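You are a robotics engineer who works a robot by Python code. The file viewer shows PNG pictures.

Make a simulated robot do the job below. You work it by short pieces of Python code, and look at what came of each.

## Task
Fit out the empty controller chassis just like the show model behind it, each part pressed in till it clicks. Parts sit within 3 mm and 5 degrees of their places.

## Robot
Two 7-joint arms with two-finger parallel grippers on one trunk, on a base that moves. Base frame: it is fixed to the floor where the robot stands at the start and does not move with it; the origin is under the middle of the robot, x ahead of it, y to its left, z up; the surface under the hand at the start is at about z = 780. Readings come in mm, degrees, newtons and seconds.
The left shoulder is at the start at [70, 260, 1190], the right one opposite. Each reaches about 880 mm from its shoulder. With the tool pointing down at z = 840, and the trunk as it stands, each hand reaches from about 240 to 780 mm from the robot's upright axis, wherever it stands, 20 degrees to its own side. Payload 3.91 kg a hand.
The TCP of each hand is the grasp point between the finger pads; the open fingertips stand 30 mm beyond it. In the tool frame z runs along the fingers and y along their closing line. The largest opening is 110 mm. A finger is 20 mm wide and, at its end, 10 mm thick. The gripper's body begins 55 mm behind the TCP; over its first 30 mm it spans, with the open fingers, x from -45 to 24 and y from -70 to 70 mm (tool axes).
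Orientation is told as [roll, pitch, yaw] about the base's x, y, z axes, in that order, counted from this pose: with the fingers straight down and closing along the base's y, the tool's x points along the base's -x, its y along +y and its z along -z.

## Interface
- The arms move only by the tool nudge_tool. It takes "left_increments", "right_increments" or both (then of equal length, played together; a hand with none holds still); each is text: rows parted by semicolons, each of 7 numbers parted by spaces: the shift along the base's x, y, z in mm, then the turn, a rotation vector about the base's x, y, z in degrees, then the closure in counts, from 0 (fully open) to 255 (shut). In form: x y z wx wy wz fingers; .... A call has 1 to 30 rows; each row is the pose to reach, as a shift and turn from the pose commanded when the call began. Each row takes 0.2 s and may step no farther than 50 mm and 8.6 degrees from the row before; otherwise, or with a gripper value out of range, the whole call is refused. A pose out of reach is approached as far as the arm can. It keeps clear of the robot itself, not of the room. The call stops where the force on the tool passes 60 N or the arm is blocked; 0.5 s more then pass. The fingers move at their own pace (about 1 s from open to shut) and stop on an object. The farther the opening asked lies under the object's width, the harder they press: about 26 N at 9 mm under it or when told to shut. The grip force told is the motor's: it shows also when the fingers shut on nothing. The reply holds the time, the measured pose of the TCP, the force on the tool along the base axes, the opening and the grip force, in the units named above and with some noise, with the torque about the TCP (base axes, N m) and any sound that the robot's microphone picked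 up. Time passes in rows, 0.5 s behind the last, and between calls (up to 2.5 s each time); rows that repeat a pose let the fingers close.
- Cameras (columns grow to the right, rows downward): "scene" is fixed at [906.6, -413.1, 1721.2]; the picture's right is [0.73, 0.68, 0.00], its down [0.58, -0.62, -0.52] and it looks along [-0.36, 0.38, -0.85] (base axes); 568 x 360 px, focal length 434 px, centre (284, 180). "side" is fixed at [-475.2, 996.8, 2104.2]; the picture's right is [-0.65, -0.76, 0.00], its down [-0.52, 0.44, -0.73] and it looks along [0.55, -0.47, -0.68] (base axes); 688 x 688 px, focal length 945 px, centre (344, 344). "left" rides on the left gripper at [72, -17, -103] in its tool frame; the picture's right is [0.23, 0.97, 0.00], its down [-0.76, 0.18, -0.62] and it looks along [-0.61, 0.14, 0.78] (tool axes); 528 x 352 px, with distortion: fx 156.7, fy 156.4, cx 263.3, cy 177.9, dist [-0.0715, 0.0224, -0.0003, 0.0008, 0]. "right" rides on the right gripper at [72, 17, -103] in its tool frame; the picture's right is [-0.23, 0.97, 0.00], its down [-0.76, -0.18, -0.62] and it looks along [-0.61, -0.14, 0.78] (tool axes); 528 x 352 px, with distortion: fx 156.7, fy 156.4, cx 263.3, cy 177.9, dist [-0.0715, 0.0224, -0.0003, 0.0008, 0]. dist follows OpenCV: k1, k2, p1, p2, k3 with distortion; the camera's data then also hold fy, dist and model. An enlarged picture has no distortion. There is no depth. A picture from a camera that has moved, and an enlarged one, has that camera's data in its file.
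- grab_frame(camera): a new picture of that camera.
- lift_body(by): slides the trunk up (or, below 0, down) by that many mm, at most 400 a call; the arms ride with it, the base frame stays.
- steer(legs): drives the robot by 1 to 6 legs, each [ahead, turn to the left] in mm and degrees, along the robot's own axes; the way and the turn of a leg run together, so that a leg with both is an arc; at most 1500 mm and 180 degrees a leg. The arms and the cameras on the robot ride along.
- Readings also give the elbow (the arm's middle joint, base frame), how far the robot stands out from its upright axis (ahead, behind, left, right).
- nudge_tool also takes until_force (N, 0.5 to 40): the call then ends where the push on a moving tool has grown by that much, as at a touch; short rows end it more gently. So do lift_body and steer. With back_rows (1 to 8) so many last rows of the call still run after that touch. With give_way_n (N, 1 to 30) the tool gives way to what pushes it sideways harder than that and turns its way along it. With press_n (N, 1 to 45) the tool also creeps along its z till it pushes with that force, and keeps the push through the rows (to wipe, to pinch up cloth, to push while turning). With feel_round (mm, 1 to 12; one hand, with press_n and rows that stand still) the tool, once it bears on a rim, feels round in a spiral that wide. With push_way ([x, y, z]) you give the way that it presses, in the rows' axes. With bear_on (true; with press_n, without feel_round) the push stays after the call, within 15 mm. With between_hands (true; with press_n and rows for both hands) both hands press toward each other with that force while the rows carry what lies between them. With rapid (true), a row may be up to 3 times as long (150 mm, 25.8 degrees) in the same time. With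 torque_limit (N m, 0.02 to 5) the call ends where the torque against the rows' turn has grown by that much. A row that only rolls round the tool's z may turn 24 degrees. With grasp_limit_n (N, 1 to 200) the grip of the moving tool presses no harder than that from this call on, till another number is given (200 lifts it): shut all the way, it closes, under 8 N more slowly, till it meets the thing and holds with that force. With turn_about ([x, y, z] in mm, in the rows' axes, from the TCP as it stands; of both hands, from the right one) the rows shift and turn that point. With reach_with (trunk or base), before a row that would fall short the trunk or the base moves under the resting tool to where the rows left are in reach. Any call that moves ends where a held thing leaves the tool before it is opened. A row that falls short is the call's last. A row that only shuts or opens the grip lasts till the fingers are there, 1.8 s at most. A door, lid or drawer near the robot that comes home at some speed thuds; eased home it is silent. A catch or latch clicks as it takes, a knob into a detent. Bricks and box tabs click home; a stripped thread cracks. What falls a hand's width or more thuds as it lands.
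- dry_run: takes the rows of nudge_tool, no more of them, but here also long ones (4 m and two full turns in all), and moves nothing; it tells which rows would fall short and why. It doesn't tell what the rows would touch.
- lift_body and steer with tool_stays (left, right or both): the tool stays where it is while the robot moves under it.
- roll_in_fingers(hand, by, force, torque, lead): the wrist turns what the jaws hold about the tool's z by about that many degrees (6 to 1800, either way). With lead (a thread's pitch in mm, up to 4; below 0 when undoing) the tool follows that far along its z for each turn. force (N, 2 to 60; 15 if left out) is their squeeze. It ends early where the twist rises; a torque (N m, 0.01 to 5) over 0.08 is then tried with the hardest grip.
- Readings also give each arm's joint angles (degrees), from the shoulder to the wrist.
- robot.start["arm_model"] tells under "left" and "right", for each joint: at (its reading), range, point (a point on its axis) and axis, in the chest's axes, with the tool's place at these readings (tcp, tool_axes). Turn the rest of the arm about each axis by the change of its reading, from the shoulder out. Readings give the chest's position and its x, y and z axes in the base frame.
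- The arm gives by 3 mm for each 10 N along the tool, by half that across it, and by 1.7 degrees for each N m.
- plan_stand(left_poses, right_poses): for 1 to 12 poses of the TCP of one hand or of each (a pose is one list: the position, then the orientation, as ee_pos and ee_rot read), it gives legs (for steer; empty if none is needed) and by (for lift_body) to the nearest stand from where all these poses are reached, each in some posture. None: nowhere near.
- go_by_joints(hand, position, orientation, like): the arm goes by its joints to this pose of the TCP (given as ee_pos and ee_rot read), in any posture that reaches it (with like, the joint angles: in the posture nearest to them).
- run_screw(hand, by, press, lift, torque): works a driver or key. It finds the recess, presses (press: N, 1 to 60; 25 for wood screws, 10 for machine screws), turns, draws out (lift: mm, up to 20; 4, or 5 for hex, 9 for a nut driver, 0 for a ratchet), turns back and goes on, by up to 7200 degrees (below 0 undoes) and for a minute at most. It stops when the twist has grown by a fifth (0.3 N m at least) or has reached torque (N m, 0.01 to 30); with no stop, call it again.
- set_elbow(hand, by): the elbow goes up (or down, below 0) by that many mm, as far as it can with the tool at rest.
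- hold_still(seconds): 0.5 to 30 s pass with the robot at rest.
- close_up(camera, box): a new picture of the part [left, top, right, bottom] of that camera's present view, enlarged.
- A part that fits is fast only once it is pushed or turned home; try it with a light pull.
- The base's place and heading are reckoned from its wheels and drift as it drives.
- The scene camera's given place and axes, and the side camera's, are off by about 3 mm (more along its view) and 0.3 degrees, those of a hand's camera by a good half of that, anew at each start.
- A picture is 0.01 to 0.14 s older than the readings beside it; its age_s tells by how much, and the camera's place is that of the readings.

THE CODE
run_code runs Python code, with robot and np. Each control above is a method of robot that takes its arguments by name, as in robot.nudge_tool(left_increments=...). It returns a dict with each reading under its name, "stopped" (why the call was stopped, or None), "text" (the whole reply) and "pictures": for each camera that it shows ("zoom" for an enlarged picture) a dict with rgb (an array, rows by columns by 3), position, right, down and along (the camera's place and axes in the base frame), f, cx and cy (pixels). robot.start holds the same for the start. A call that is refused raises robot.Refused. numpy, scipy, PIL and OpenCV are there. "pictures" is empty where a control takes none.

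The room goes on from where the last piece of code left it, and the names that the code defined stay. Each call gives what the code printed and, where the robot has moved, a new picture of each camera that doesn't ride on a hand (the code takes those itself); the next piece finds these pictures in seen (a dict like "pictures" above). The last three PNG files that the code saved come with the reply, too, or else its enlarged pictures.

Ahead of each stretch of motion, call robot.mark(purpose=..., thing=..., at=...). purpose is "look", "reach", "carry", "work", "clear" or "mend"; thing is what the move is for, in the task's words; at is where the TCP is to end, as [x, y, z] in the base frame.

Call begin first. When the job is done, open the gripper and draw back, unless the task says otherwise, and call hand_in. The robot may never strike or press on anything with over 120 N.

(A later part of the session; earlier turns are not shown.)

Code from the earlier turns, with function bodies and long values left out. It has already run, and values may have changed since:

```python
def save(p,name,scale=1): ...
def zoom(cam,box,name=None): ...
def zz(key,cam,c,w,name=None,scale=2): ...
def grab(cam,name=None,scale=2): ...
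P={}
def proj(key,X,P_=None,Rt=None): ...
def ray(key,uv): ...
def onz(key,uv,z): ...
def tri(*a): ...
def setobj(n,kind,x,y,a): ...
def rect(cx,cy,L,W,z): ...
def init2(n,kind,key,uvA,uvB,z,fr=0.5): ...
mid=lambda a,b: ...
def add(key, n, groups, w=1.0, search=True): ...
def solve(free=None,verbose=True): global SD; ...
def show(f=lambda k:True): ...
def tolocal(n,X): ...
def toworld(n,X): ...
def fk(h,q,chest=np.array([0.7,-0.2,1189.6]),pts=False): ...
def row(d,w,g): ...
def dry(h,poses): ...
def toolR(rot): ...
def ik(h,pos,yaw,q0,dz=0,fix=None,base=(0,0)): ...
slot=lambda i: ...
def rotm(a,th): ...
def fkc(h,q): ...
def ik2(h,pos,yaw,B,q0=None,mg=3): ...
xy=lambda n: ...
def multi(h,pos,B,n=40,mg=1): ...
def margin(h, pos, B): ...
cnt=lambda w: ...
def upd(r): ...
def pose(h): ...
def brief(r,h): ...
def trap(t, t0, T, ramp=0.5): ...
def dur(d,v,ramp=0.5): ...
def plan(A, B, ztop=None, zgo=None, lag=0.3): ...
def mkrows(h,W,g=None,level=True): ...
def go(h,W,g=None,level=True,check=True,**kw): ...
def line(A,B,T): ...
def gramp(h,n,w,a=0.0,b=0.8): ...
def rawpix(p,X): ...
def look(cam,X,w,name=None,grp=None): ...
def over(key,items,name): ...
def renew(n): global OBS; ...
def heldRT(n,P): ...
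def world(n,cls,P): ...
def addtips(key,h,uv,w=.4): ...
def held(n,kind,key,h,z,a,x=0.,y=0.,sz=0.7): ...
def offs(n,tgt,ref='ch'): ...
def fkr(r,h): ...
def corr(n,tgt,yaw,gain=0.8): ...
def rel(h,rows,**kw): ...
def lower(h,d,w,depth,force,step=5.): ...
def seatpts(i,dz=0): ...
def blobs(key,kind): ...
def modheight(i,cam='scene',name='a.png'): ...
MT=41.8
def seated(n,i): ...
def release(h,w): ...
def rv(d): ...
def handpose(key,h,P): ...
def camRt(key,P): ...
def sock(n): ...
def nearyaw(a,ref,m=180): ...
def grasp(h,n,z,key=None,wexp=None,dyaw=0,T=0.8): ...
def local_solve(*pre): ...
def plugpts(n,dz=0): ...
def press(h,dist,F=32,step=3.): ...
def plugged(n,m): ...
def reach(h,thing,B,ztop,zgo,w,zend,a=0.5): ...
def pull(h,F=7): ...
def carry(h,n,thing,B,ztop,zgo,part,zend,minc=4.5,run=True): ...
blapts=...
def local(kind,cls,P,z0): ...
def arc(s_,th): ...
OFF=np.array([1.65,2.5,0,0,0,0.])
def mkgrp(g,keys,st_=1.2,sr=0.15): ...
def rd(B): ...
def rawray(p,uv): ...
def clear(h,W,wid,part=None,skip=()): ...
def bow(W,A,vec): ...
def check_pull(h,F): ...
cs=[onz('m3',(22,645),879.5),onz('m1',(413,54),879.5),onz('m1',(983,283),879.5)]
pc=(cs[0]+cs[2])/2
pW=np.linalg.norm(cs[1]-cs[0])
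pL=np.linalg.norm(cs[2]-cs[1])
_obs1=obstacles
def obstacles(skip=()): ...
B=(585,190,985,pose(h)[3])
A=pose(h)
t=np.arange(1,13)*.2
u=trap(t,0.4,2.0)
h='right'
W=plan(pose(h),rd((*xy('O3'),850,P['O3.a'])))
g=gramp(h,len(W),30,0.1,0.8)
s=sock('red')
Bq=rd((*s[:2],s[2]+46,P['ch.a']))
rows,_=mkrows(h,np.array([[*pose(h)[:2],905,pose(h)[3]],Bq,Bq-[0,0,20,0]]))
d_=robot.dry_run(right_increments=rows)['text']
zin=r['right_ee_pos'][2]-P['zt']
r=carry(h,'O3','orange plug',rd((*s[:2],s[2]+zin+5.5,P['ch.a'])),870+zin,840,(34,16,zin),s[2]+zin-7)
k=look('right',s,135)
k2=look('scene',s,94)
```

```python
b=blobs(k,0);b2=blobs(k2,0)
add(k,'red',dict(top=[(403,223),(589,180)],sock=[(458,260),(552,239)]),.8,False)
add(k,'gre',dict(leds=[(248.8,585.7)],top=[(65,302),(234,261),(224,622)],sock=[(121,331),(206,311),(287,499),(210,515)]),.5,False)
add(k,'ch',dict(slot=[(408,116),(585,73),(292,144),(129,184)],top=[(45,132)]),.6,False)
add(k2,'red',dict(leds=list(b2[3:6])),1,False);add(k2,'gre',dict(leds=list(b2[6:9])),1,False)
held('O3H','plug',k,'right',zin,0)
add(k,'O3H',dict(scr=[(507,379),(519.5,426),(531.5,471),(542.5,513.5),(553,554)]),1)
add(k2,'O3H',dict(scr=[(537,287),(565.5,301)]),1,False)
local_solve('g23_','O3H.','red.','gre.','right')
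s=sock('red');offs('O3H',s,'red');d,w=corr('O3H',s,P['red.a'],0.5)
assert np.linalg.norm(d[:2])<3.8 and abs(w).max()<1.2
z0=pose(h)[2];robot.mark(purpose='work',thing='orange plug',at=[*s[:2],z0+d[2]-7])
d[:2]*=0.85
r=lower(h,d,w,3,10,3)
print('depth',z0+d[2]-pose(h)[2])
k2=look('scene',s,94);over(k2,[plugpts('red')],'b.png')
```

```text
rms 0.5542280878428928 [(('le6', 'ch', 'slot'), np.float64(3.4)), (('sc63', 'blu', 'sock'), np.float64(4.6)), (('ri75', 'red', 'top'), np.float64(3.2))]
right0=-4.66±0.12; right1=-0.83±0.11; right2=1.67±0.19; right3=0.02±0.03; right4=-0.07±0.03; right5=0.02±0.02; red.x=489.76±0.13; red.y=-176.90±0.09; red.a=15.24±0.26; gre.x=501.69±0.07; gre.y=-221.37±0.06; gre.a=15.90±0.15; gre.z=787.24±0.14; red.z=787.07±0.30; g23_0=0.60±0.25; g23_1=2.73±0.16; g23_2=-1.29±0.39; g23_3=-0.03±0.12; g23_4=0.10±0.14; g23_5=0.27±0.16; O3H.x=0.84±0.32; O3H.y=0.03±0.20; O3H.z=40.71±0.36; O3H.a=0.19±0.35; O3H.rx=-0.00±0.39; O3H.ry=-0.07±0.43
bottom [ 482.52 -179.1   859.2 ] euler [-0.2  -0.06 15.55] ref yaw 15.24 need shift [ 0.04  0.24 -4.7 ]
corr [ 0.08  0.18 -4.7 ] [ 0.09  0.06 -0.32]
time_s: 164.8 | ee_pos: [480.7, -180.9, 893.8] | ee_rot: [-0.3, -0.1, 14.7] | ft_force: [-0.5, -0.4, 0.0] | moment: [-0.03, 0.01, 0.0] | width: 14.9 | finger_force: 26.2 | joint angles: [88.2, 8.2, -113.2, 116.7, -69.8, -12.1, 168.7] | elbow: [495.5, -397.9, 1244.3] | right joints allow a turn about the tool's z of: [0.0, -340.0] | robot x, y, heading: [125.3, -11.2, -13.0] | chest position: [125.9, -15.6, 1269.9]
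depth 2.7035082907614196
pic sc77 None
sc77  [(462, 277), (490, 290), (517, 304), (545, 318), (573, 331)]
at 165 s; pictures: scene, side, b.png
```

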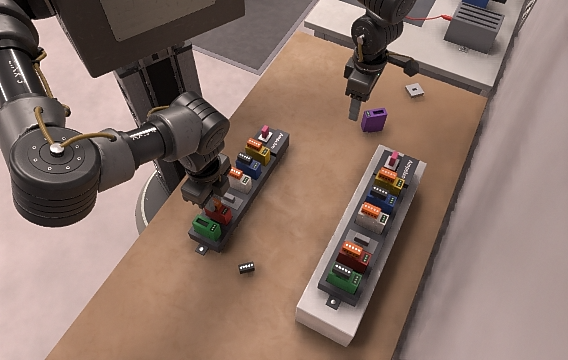

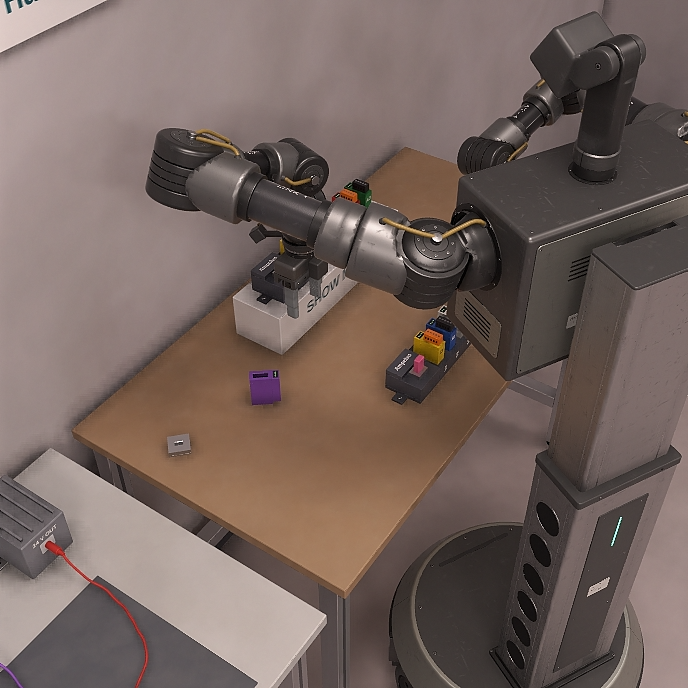

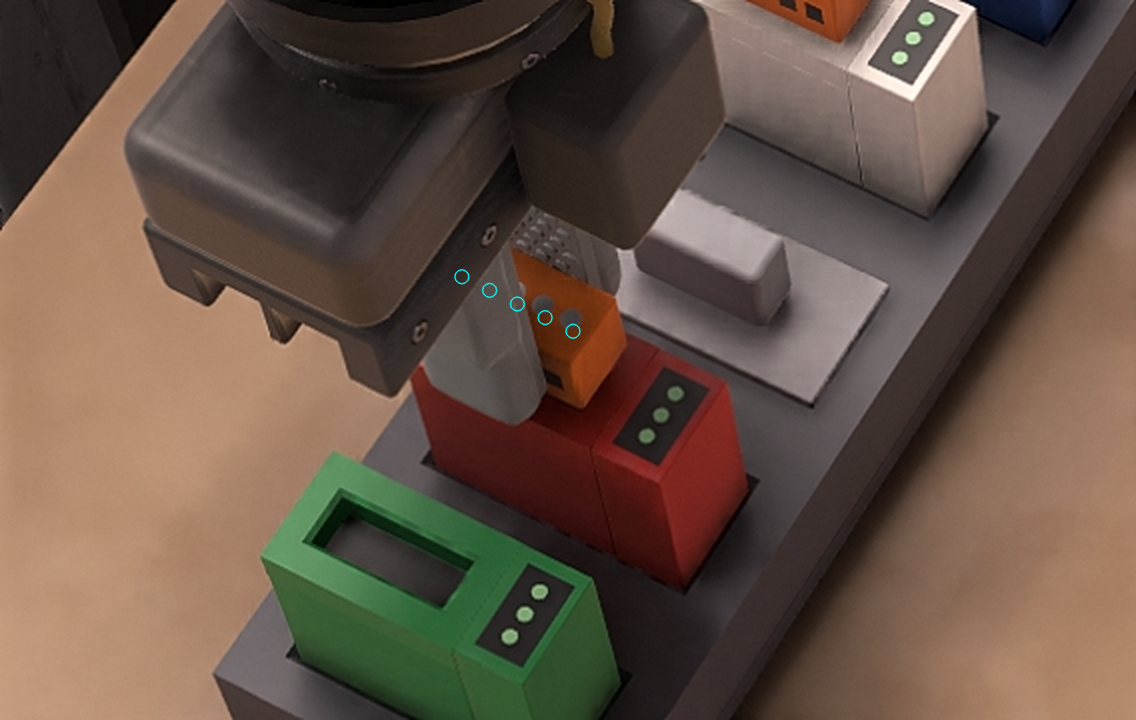

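```python
r=press(h,10.5);print('depth',z0+d[2]-pose(h)[2])
k2=look('scene',s,94);over(k2,[plugpts('red')],'b.png')
assert r.get('heard')=='snap'
check_pull(h,3.5)
```

```text
time_s: 166.0 | ee_pos: [481.0, -180.5, 889.3] | ee_rot: [-0.4, -0.1, 14.7] | ft_force: [-0.6, -2.7, 20.7] | moment: [-0.13, 0.18, 0.02] | width: 14.9 | finger_force: 25.9 | joint angles: [87.5, 8.2, -113.4, 115.9, -69.8, -12.5, 168.0] | elbow: [495.5, -395.3, 1241.3] | right joints allow a turn about the tool's z of: [0.0, -340.0] | robot x, y, heading: [125.3, -11.2, -13.0] | chest position: [124.6, -15.1, 1269.1] | heard: snap
depth 7.20350829076142
pic sc78 None
sc78  [(462, 277), (490, 290), (517, 304), (545, 318), (573, 331)]
time_s: 167.0 | ee_pos: [481.2, -180.8, 889.3] | ee_rot: [-0.3, 0.1, 14.6] | ft_force: [0.2, 1.1, -5.5] | moment: [0.01, 0.05, 0.02] | width: 14.9 | finger_force: 26.0 | joint angles: [87.5, 8.3, -113.3, 116.2, -69.8, -12.5, 168.2] | elbow: [496.0, -394.9, 1241.0] | right joints allow a turn about the tool's z of: [0.0, -340.0] | robot x, y, heading: [125.3, -11.2, -13.0] | chest position: [127.9, -13.8, 1269.9]
rose by 0.0
at 167 s; pictures: scene, side, b.png
```

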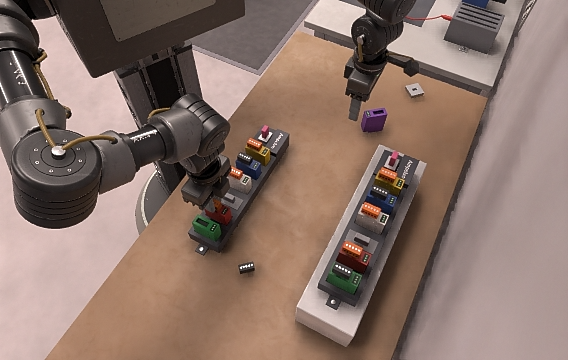

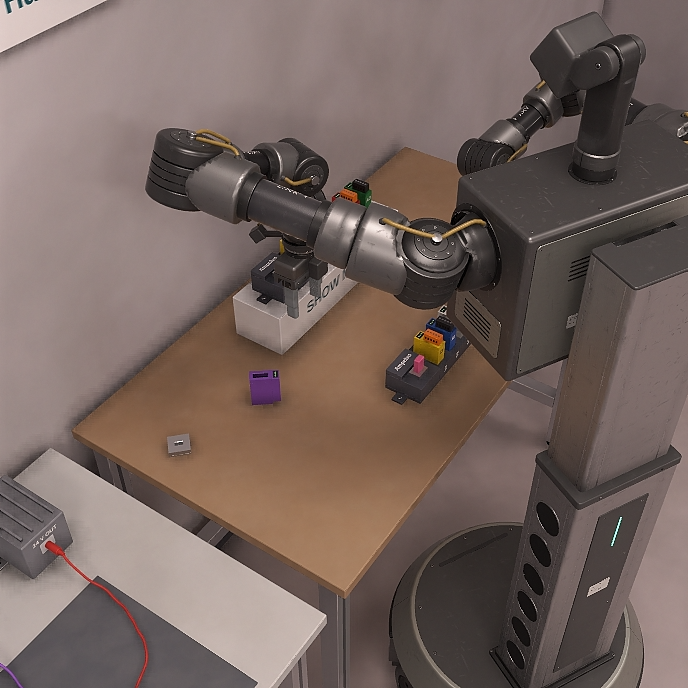

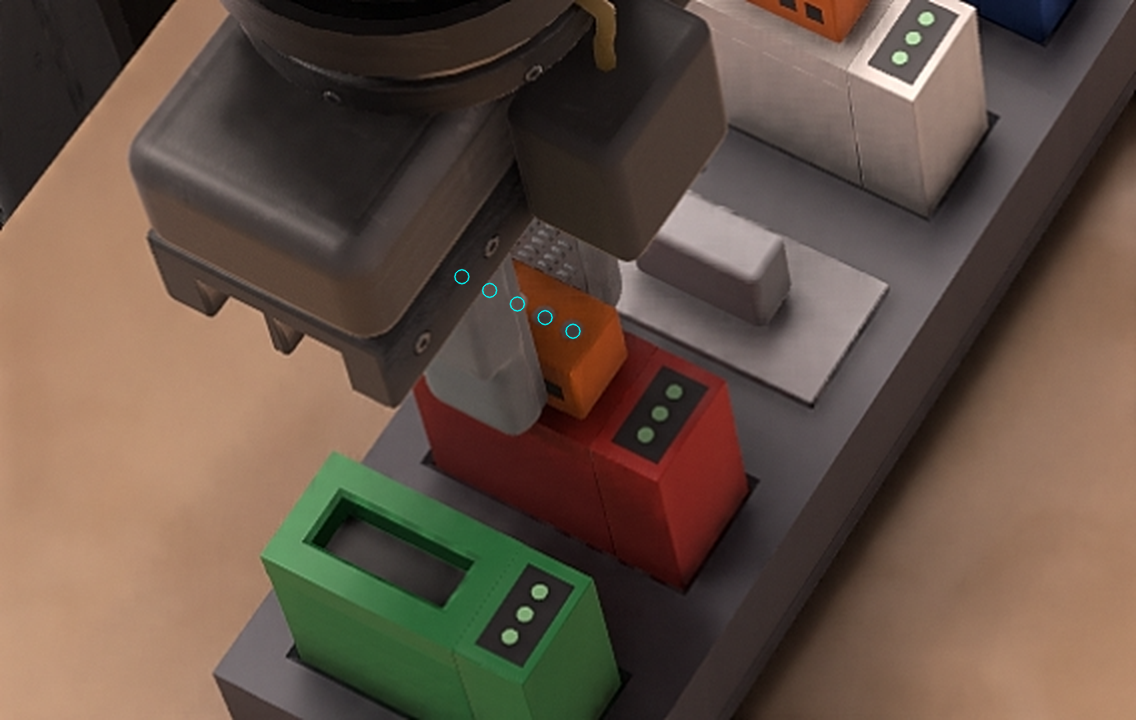

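```python
plugged('O3','red')
robot.mark(purpose='clear',thing='orange plug',at=[*s[:2],915])
r=release(h,25);assert 'heard' not in r
r=reach(h,'black plug',rd((*xy('B2'),850,P['B2.a'])),916,908,30,820,0.45)
k=look('right',(*xy('B2'),805),120);mkgrp('g24',[k],2.0);over(k,[('B2','scr')],'a.png')
```

```text
time_s: 168.0 | ee_pos: [481.5, -180.7, 889.3] | ee_rot: [-0.3, 0.1, 14.6] | ft_force: [-1.2, -0.6, -0.8] | mean force: [0.04, -0.15, -0.28] | moment: [0.02, 0.01, 0.01] | width: 24.9 | finger_force: 0.0 | joint angles: [87.5, 8.4, -113.2, 116.0, -69.8, -12.4, 168.0] | elbow: [496.0, -394.9, 1241.0] | right joints allow a turn about the tool's z of: [0.0, -340.0] | robot x, y, heading: [125.3, -11.2, -13.0] | chest position: [127.6, -13.7, 1270.1]
rows 12 clearances {'red': (4.7, 0.0), 'gre': (12.2, 0.0), 'O3': (4.0, 1.75), 'B2': (16.1, 12.0)}
time_s: 170.9 | ee_pos: [619.1, -221.6, 851.6] | ee_rot: [0.4, -0.4, 58.4] | ft_force: [-0.9, -0.1, -0.7] | moment: [0.01, -0.05, 0.02] | width: 30.8 | finger_force: 0.0 | joint angles: [86.6, 6.5, -119.6, 81.7, -59.5, 1.2, 94.7] | elbow: [498.5, -388.9, 1234.6] | right joints allow a turn about the tool's z of: [90.0, -280.0] | robot x, y, heading: [125.3, -11.2, -13.0] | chest position: [126.7, -13.9, 1272.8]
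pic ri79 None
ri79 ('B2', 'scr') [(531, 251), (542, 298), (552, 343), (562, 387), (572, 428)]
at 171 s; pictures: scene, side, a.png
```

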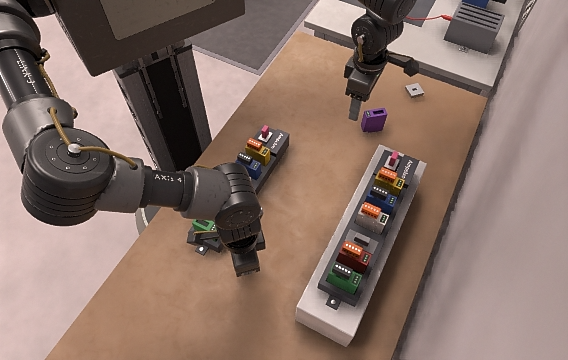

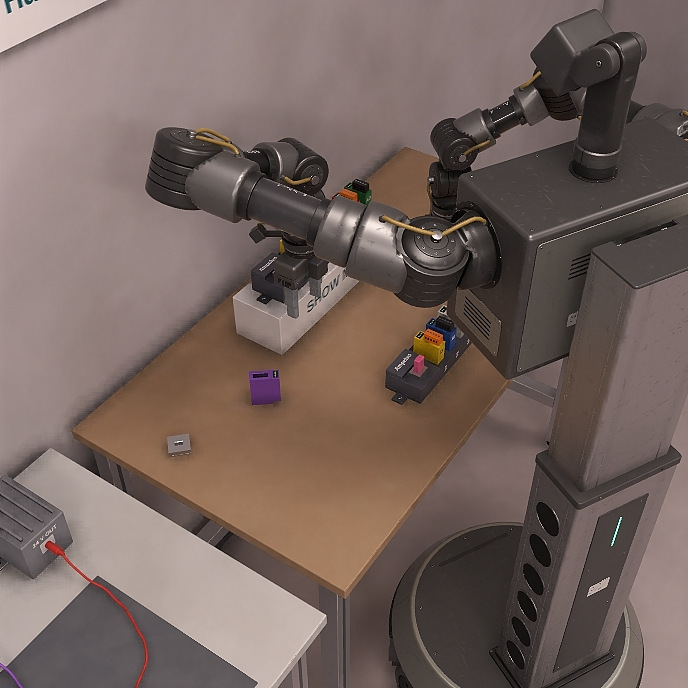

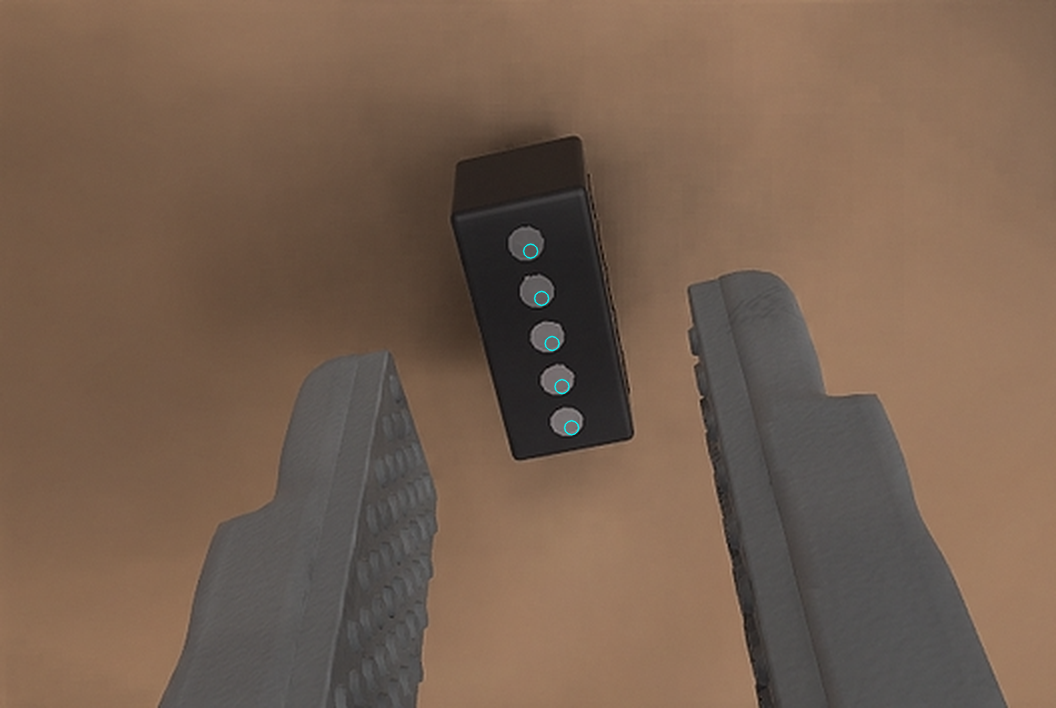

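```python
add(k,'B2',dict(scr=[(526,243.5),(537,291),(547.5,336.5),(557.5,380),(567,421.5)]),1)
local_solve('g24_')
r=grasp(h,'B2',820,k,15);zin=r['right_ee_pos'][2]-P['zt']
s=sock('gre');OFF[:2]=(1.3,2.8)
r=carry(h,'B2','black plug',rd((*s[:2],s[2]+zin+6,P['gre.a'])),872+zin,865,(34,16,zin),s[2]+zin-7)
k=look('right',s,135);mkgrp('g25',[k]);over(k,[('red','top'),('gre','top')],'a.png')
k2=look('scene',s,94);over(k2,[('gre','top'),('gre','sock')],'b.png')
print(blobs(k,0),blobs(k2,0))
```

```text
rms 0.5549098024358935 [(('le6', 'ch', 'slot'), np.float64(3.4)), (('sc63', 'blu', 'sock'), np.float64(4.6)), (('ri75', 'red', 'top'), np.float64(3.2))]
g24_0=1.83±0.26; g24_1=3.43±0.27; g24_2=0.06±0.67; g24_3=0.00±0.15; g24_4=-0.00±0.15; g24_5=0.05±0.25
time_s: 172.3 | ee_pos: [621.0, -218.7, 820.8] | ee_rot: [0.1, 0.4, 57.3] | ft_force: [0.0, 0.1, -0.3] | moment: [-0.02, 0.0, 0.01] | width: 14.9 | finger_force: 25.5 | joint angles: [84.3, 4.3, -122.4, 77.5, -57.0, 1.2, 94.6] | elbow: [499.5, -372.3, 1212.9] | right joints allow a turn about the tool's z of: [90.0, -280.0] | robot x, y, heading: [125.3, -11.2, -13.0] | chest position: [125.7, -14.4, 1269.7]
lag 0.3 rows 12 clearances {'red': (22.7, 12.0), 'gre': (5.9, 12.0), 'O3': (20.1, 12.0)}

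time_s: 175.0 | ee_pos: [493.2, -227.2, 901.7] | ee_rot: [0.0, -0.1, 16.1] | ft_force: [-0.3, 0.3, 0.4] | moment: [0.02, -0.05, 0.0] | width: 14.8 | finger_force: 25.9 | joint angles: [89.5, 16.0, -113.2, 117.4, -69.2, -11.2, 160.1] | elbow: [477.0, -445.0, 1255.9] | right joints allow a turn about the tool's z of: [10.0, -340.0] | robot x, y, heading: [125.4, -11.2, -13.0] | chest position: [125.7, -14.4, 1270.2]
pic ri80 None
ri80 ('red', 'top') [(954, 496), (792, 524), (965, 112), (765, 155)]
ri80 ('gre', 'top') [(647, 548), (496, 576), (582, 192), (399, 234)]
pic sc81 None
sc81 ('gre', 'top') [(729, 381), (659, 487), (470, 254), (398, 358)]
sc81 ('gre', 'sock') [(617, 360), (581, 414), (477, 291), (440, 344)]
[[917.   474.39]
 [845.75 482.25]
 [882.74 480.3 ]] [[676.46 394.76]
 [661.88 416.67]
 [646.76 439.78]]
at 175 s; pictures: scene, side, a.png, b.png
```

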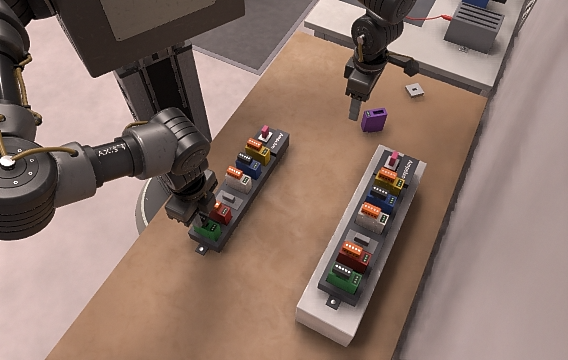

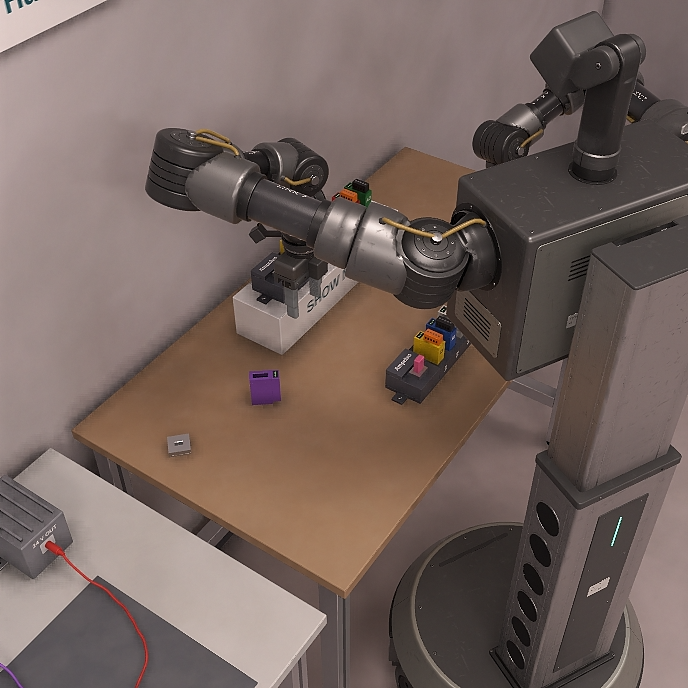

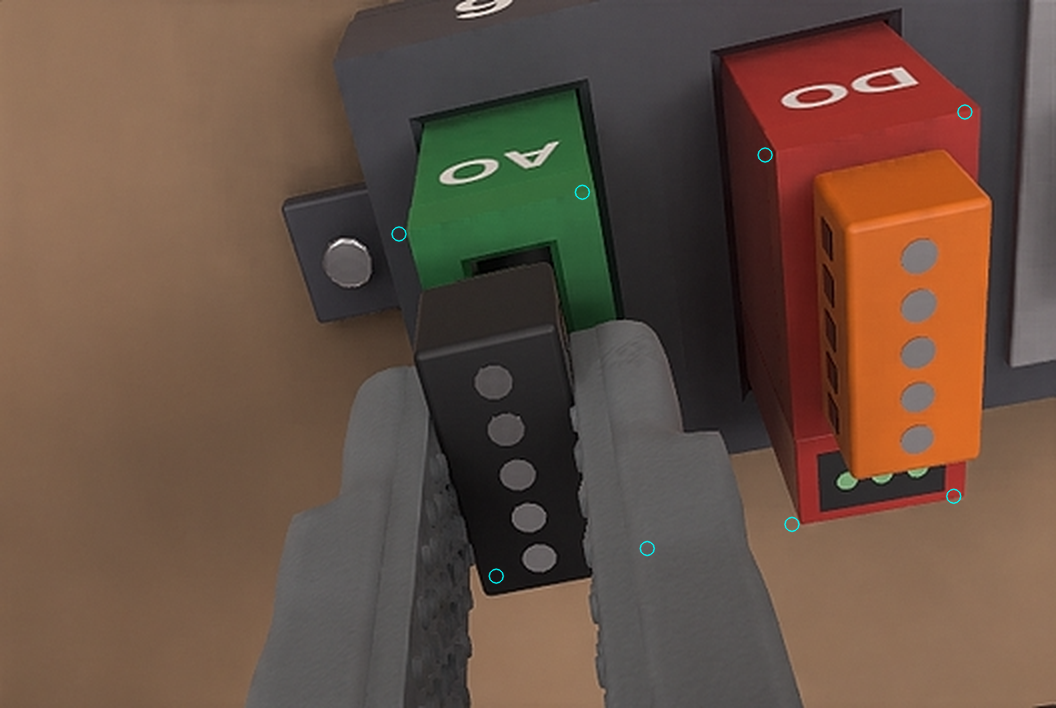

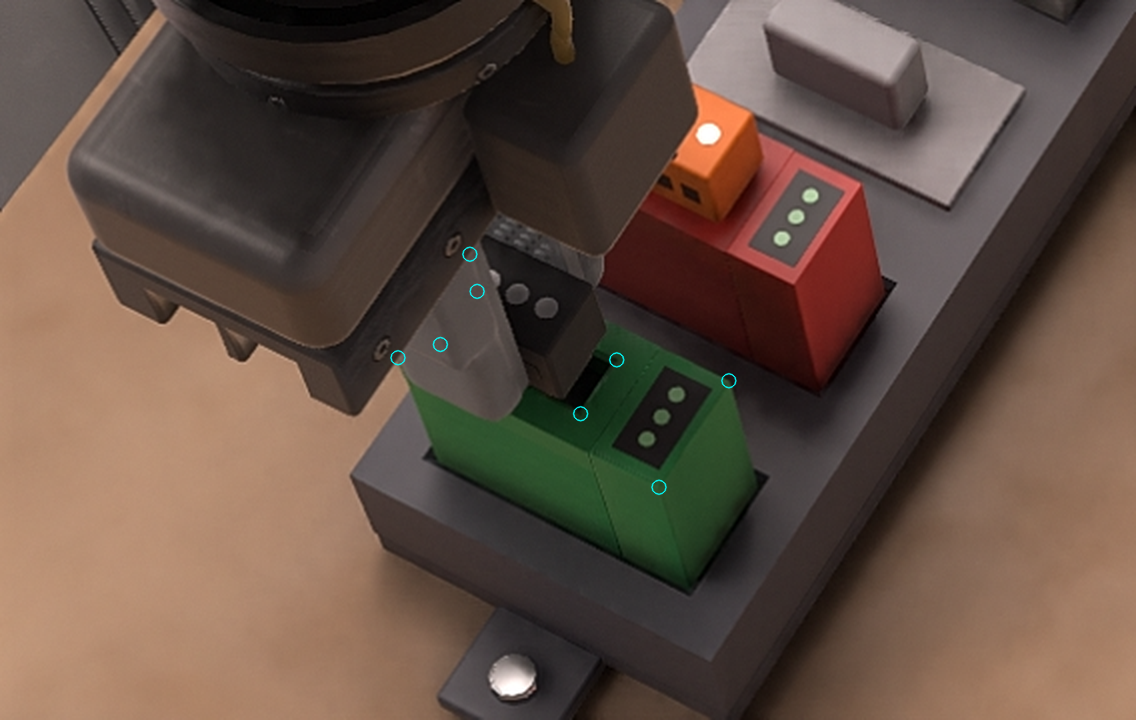

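```python
b2=blobs(k2,0)
add(k,'gre',dict(top=[(408,228),(594,184)],sock=[(462,262),(556,240)]),.7,False)
add(k,'red',dict(top=[(776,149),(979,105),(966,493),(802,522)]),.3,False)
add(k,'ch',dict(slot=[(411,119),(588,79),(712,52),(901,9)],top=[(333,64)]),.6,False)
add(k2,'gre',dict(leds=list(b2)),1,False)
held('B2H','plug',k,'right',zin,0)
add(k,'B2H',dict(scr=[(493.5,382.5),(506,429.5),(518,474.5),(529,517),(539.5,557.5)]),1)
add(k2,'B2H',dict(scr=[(517.5,293.5),(546,307.5)]),1,False)
local_solve('g25_','B2H.','gre.')
s=sock('gre');offs('B2H',s,'gre');d,w=corr('B2H',s,P['gre.a'],0.5)
assert np.linalg.norm(d[:2])<3.8 and abs(w).max()<1.2
z0=pose(h)[2];robot.mark(purpose='work',thing='black plug',at=[*s[:2],z0+d[2]-7])
d[:2]*=0.85
r=lower(h,d,w,3,10,3)
print('depth',z0+d[2]-pose(h)[2])
k2=look('scene',s,94);over(k2,[plugpts('gre')],'b.png')
```

```text
rms 0.5524554945872366 [(('le6', 'ch', 'slot'), np.float64(3.4)), (('sc63', 'blu', 'sock'), np.float64(4.6)), (('ri75', 'red', 'top'), np.float64(3.2))]
gre.x=501.69±0.05; gre.y=-221.36±0.05; gre.a=15.89±0.12; gre.z=787.22±0.11; g25_0=2.06±0.21; g25_1=1.65±0.14; g25_2=-0.25±0.39; g25_3=-0.04±0.11; g25_4=0.03±0.13; g25_5=0.07±0.15; B2H.x=1.36±0.31; B2H.y=0.04±0.19; B2H.z=40.55±0.34; B2H.a=0.22±0.35; B2H.rx=-0.00±0.39; B2H.ry=-0.01±0.43
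bottom [ 493.99 -225.9   860.9 ] euler [-0.04 -0.07 16.39] ref yaw 15.89 need shift [ 0.52  2.5  -6.24]
corr [ 0.55  2.49 -6.24] [ 0.01  0.04 -0.5 ]
time_s: 176.3 | ee_pos: [494.4, -225.0, 892.3] | ee_rot: [0.0, -0.4, 15.5] | ft_force: [1.1, 0.8, 0.1] | moment: [0.02, -0.06, -0.02] | width: 14.8 | finger_force: 26.3 | joint angles: [88.3, 15.6, -113.5, 116.5, -68.9, -12.3, 160.1] | elbow: [477.4, -442.9, 1247.2] | right joints allow a turn about the tool's z of: [10.0, -340.0] | robot x, y, heading: [125.4, -11.2, -13.0] | chest position: [125.8, -14.3, 1270.2]
depth 3.155319278029424
pic sc82 None
sc82  [(456, 279), (484, 293), (513, 306), (541, 320), (570, 334)]
at 176 s; pictures: scene, side, b.png
```

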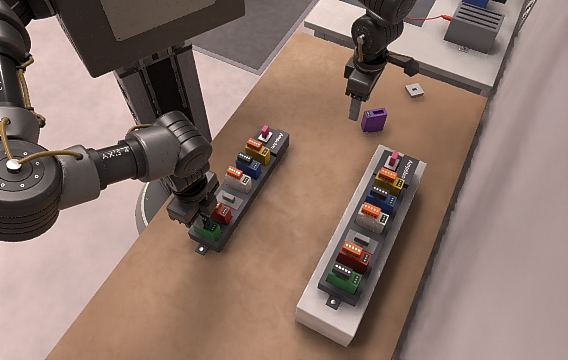

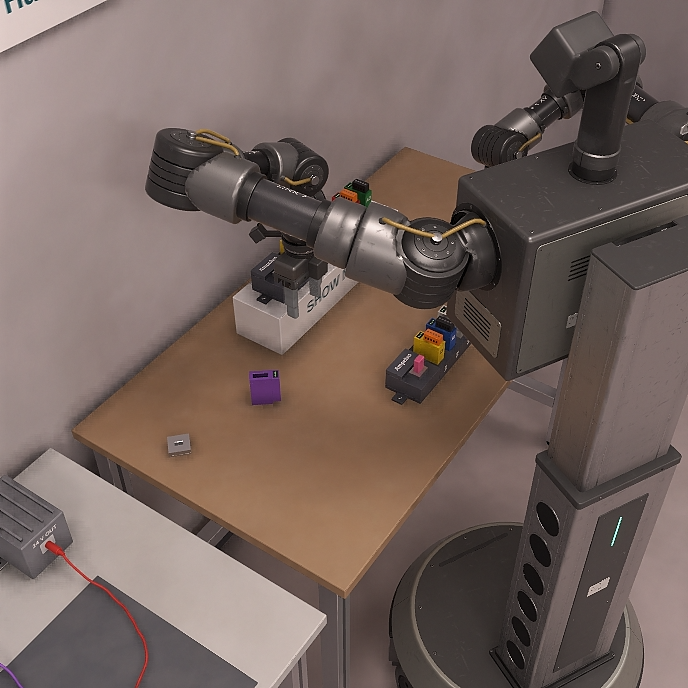

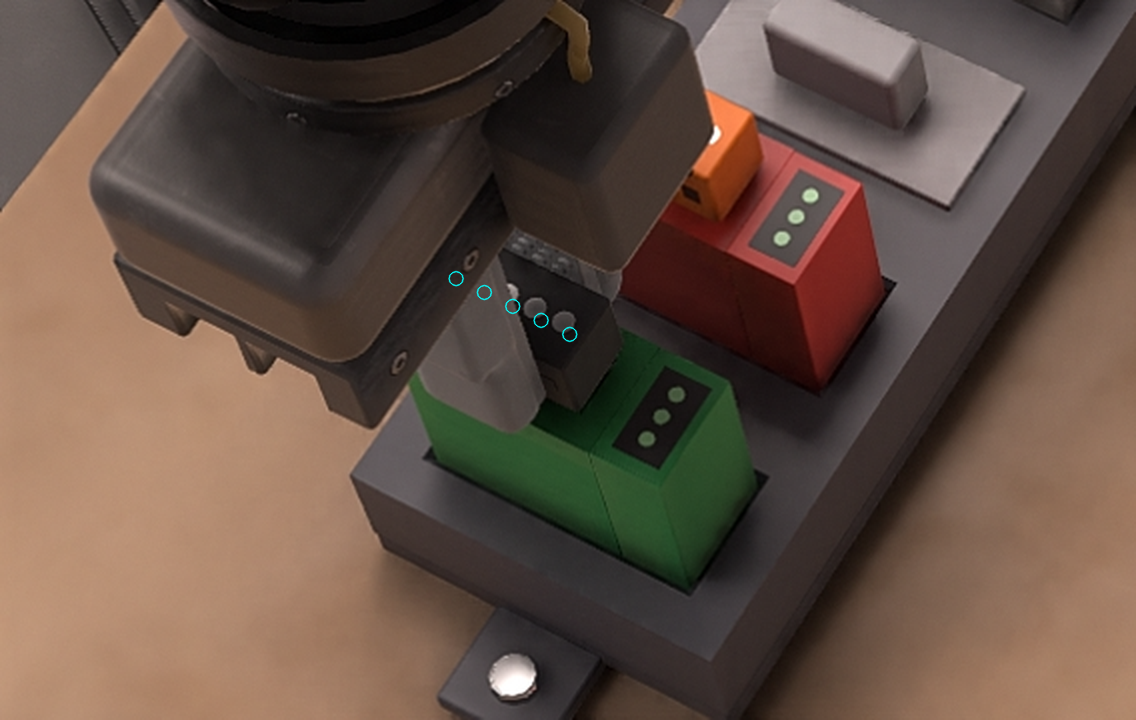

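```python
r=press(h,10.5);print('depth',z0+d[2]-pose(h)[2])
k2=look('scene',s,94);over(k2,[plugpts('gre')],'b.png')
assert r.get('heard')=='snap'
check_pull(h,3.5)
```

```text
time_s: 177.4 | ee_pos: [494.6, -226.3, 889.6] | ee_rot: [0.0, -0.3, 15.6] | ft_force: [1.3, -1.3, 20.1] | moment: [-0.06, 0.16, 0.02] | width: 14.8 | finger_force: 26.2 | joint angles: [87.7, 15.6, -113.7, 115.6, -68.7, -12.5, 159.3] | elbow: [476.6, -441.6, 1243.4] | right joints allow a turn about the tool's z of: [10.0, -330.0] | robot x, y, heading: [125.4, -11.2, -13.0] | chest position: [124.6, -13.6, 1269.4] | heard: snap
depth 5.855319278029356
pic sc83 None
sc83  [(456, 279), (484, 293), (513, 306), (541, 320), (570, 334)]
time_s: 178.4 | ee_pos: [494.7, -226.6, 889.7] | ee_rot: [0.2, -0.3, 15.6] | ft_force: [2.1, 1.9, -4.7] | moment: [0.09, -0.03, 0.0] | width: 14.8 | finger_force: 26.1 | joint angles: [87.7, 15.7, -113.5, 116.1, -68.8, -12.6, 159.6] | elbow: [480.5, -442.6, 1243.8] | right joints allow a turn about the tool's z of: [10.0, -340.0] | robot x, y, heading: [125.4, -11.2, -13.0] | chest position: [125.6, -15.5, 1269.9]
rose by 0.10000000000002274
at 178 s; pictures: scene, side, b.png
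```

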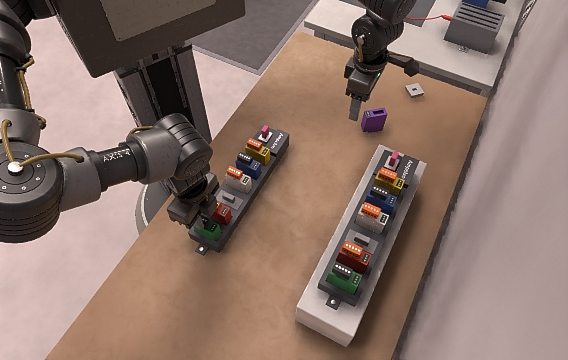

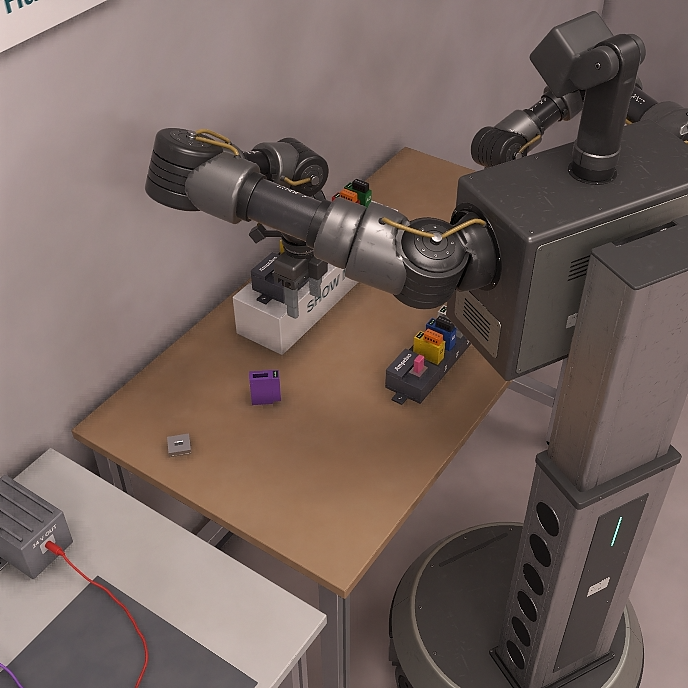

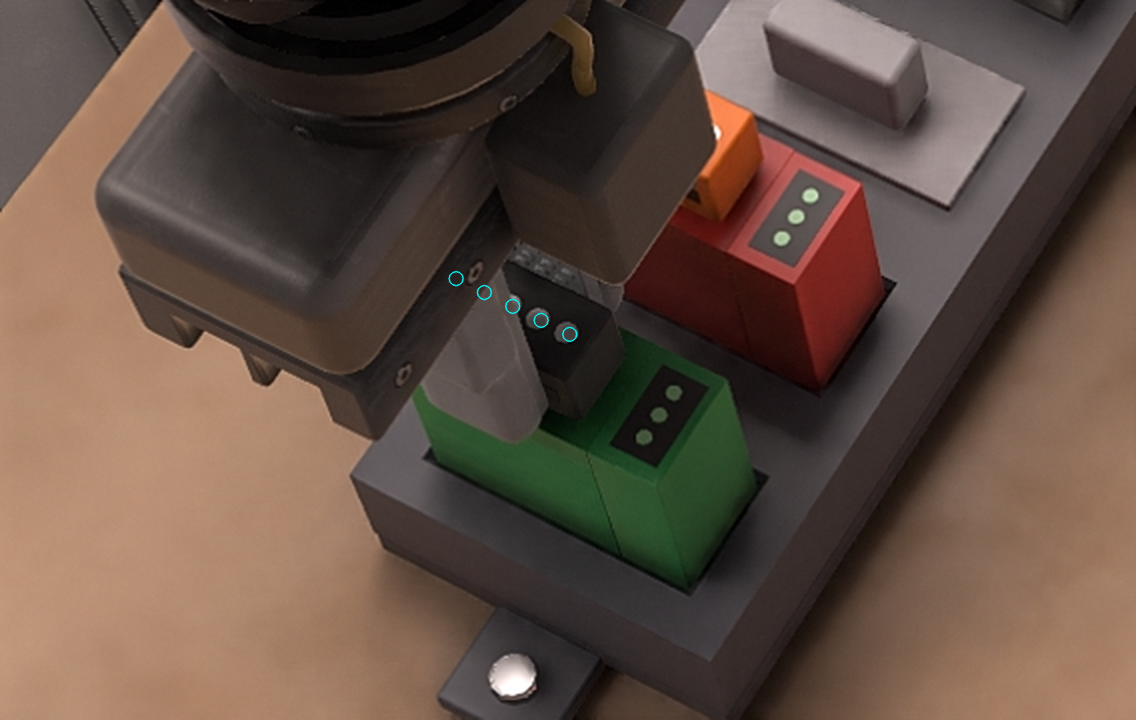

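```python
plugged('B2','gre')
B=(540,-410,1000,pose(h)[3])
robot.mark(purpose='clear',thing='black plug',at=list(B[:3]))
r=release(h,25);assert 'heard' not in r
A=pose(h);t=np.arange(1,11)*.2;u=trap(t,0.4,1.6)
W=A+(np.array(B)-A)*u[:,None];W[:,2]=A[2]+32*trap(t,0,0.7)+(B[2]-A[2]-32)*u
g=gramp(h,len(W),60,0.4,0.9)
assert clear(h,W,110*(1-g/255))>1
r=go(h,W,g)
def nominal(i): return np.r_[seatpts(i),[toworld('ch',(P['sx']+j*P['pp'],(3.5-i)*P['pitch'],P['chz']+MT+18.6)) for j in range(-2,3)]]
ka=look('scene',(slot(1)+slot(2))/2+[0,0,45],115);over(ka,[nominal(1),nominal(2),nominal(3),('don','top')],'a.png')
kb=look('scene',slot(5)+[0,0,35],110);over(kb,[nominal(5),nominal(6),blapts],'b.png')
kc=look('scene',(620,-40,860),300,'c.png')
```

```text
time_s: 179.6 | ee_pos: [493.8, -226.9, 888.5] | ee_rot: [0.1, -0.2, 15.5] | ft_force: [0.5, -0.1, 0.5] | mean force: [0.22, 0.01, 0.05] | moment: [0.03, -0.04, -0.01] | width: 24.7 | finger_force: 0.0 | joint angles: [87.7, 15.8, -113.5, 116.0, -68.9, -12.6, 159.5] | elbow: [478.9, -442.7, 1240.0] | right joints allow a turn about the tool's z of: [10.0, -340.0] | robot x, y, heading: [125.3, -11.2, -13.0] | chest position: [125.1, -15.6, 1270.1]
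rows 10 clearances {'red': (12.5, 0.0), 'gre': (3.8, 0.0), 'O3': (15.2, 0.0), 'B2': (3.6, 0.0)}
time_s: 182.1 | ee_pos: [539.4, -410.4, 1002.2] | ee_rot: [-0.4, 0.0, 15.5] | ft_force: [0.1, -0.1, -0.4] | moment: [-0.03, 0.03, 0.03] | width: 60.0 | finger_force: 0.2 | joint angles: [105.0, 39.4, -114.6, 110.6, -72.4, 5.4, 130.6] | elbow: [379.9, -565.4, 1337.1] | right joints allow a turn about the tool's z of: [40.0, -300.0] | robot x, y, heading: [125.3, -11.2, -13.0] | chest position: [127.0, -14.2, 1268.9]
pic sc84 None
sc84  [(655, 341), (665, 326), (675, 312), (518, 219), (539, 229), (561, 238), (582, 247), (604, 257)]
sc84  [(561, 479), (572, 464), (582, 449), (421, 356), (443, 365), (465, 375), (486, 385), (508, 395)]
sc84  [(464, 624), (475, 608), (485, 592), (320, 498), (342, 508), (364, 518), (387, 528), (409, 539)]
sc84 ('don', 'top') [(667, 63), (702, 78), (631, 114), (666, 130)]
pic sc85 None
sc85  [(602, 397), (615, 379), (627, 360), (445, 261), (468, 272), (492, 284), (516, 295), (540, 307)]
sc85  [(486, 569), (499, 550), (512, 531), (325, 430), (349, 442), (373, 454), (397, 466), (421, 479)]
sc85  [(810, 268), (743, 370), (583, 159), (514, 258)]
pic sc86 c.png
at 182 s; pictures: scene, side, a.png, b.png, c.png
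```

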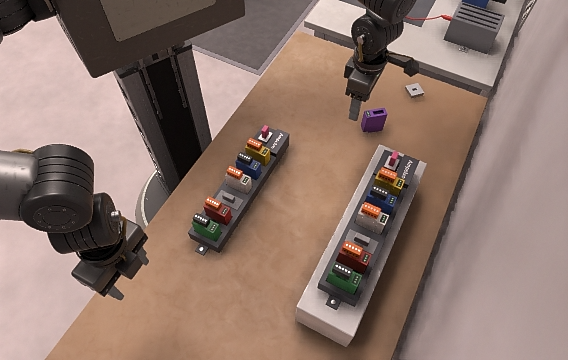

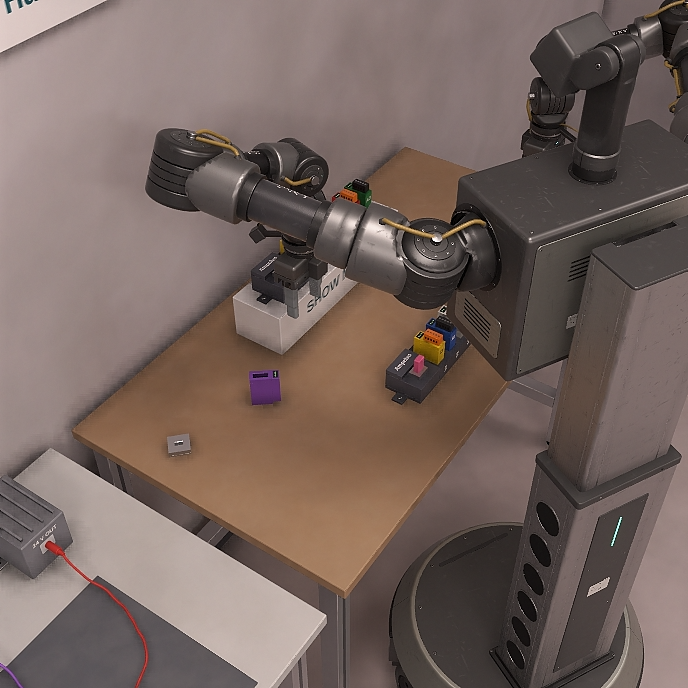

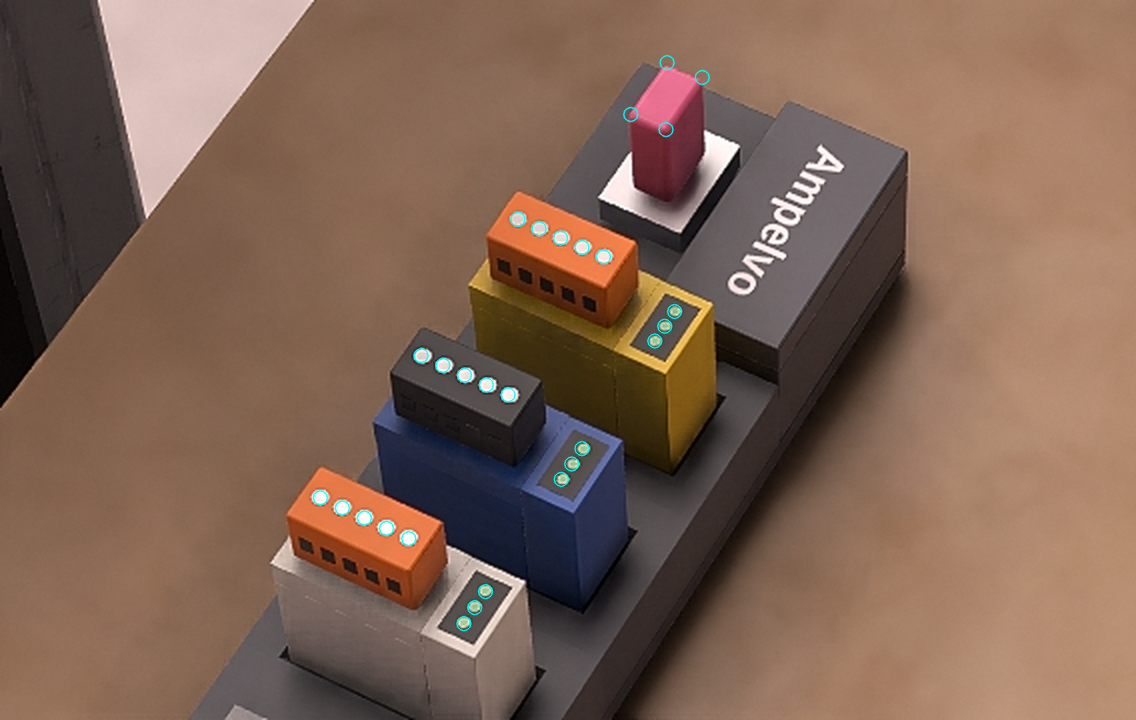

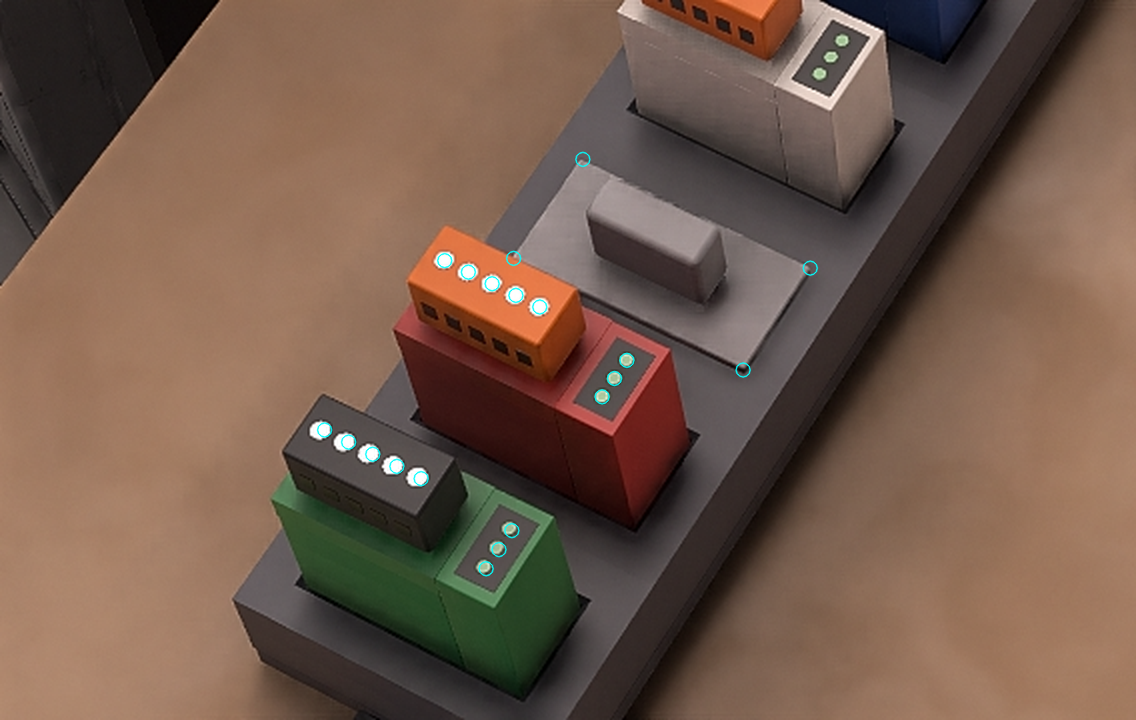

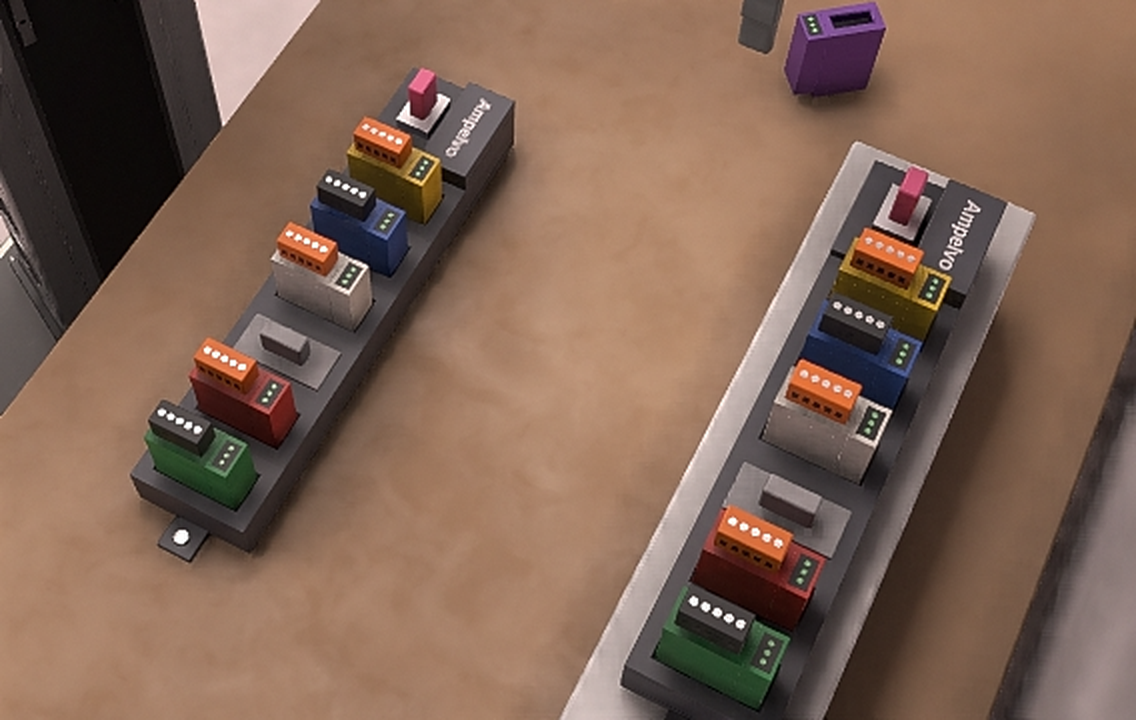

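Request:
hand_in()

```text
Handed in.
```

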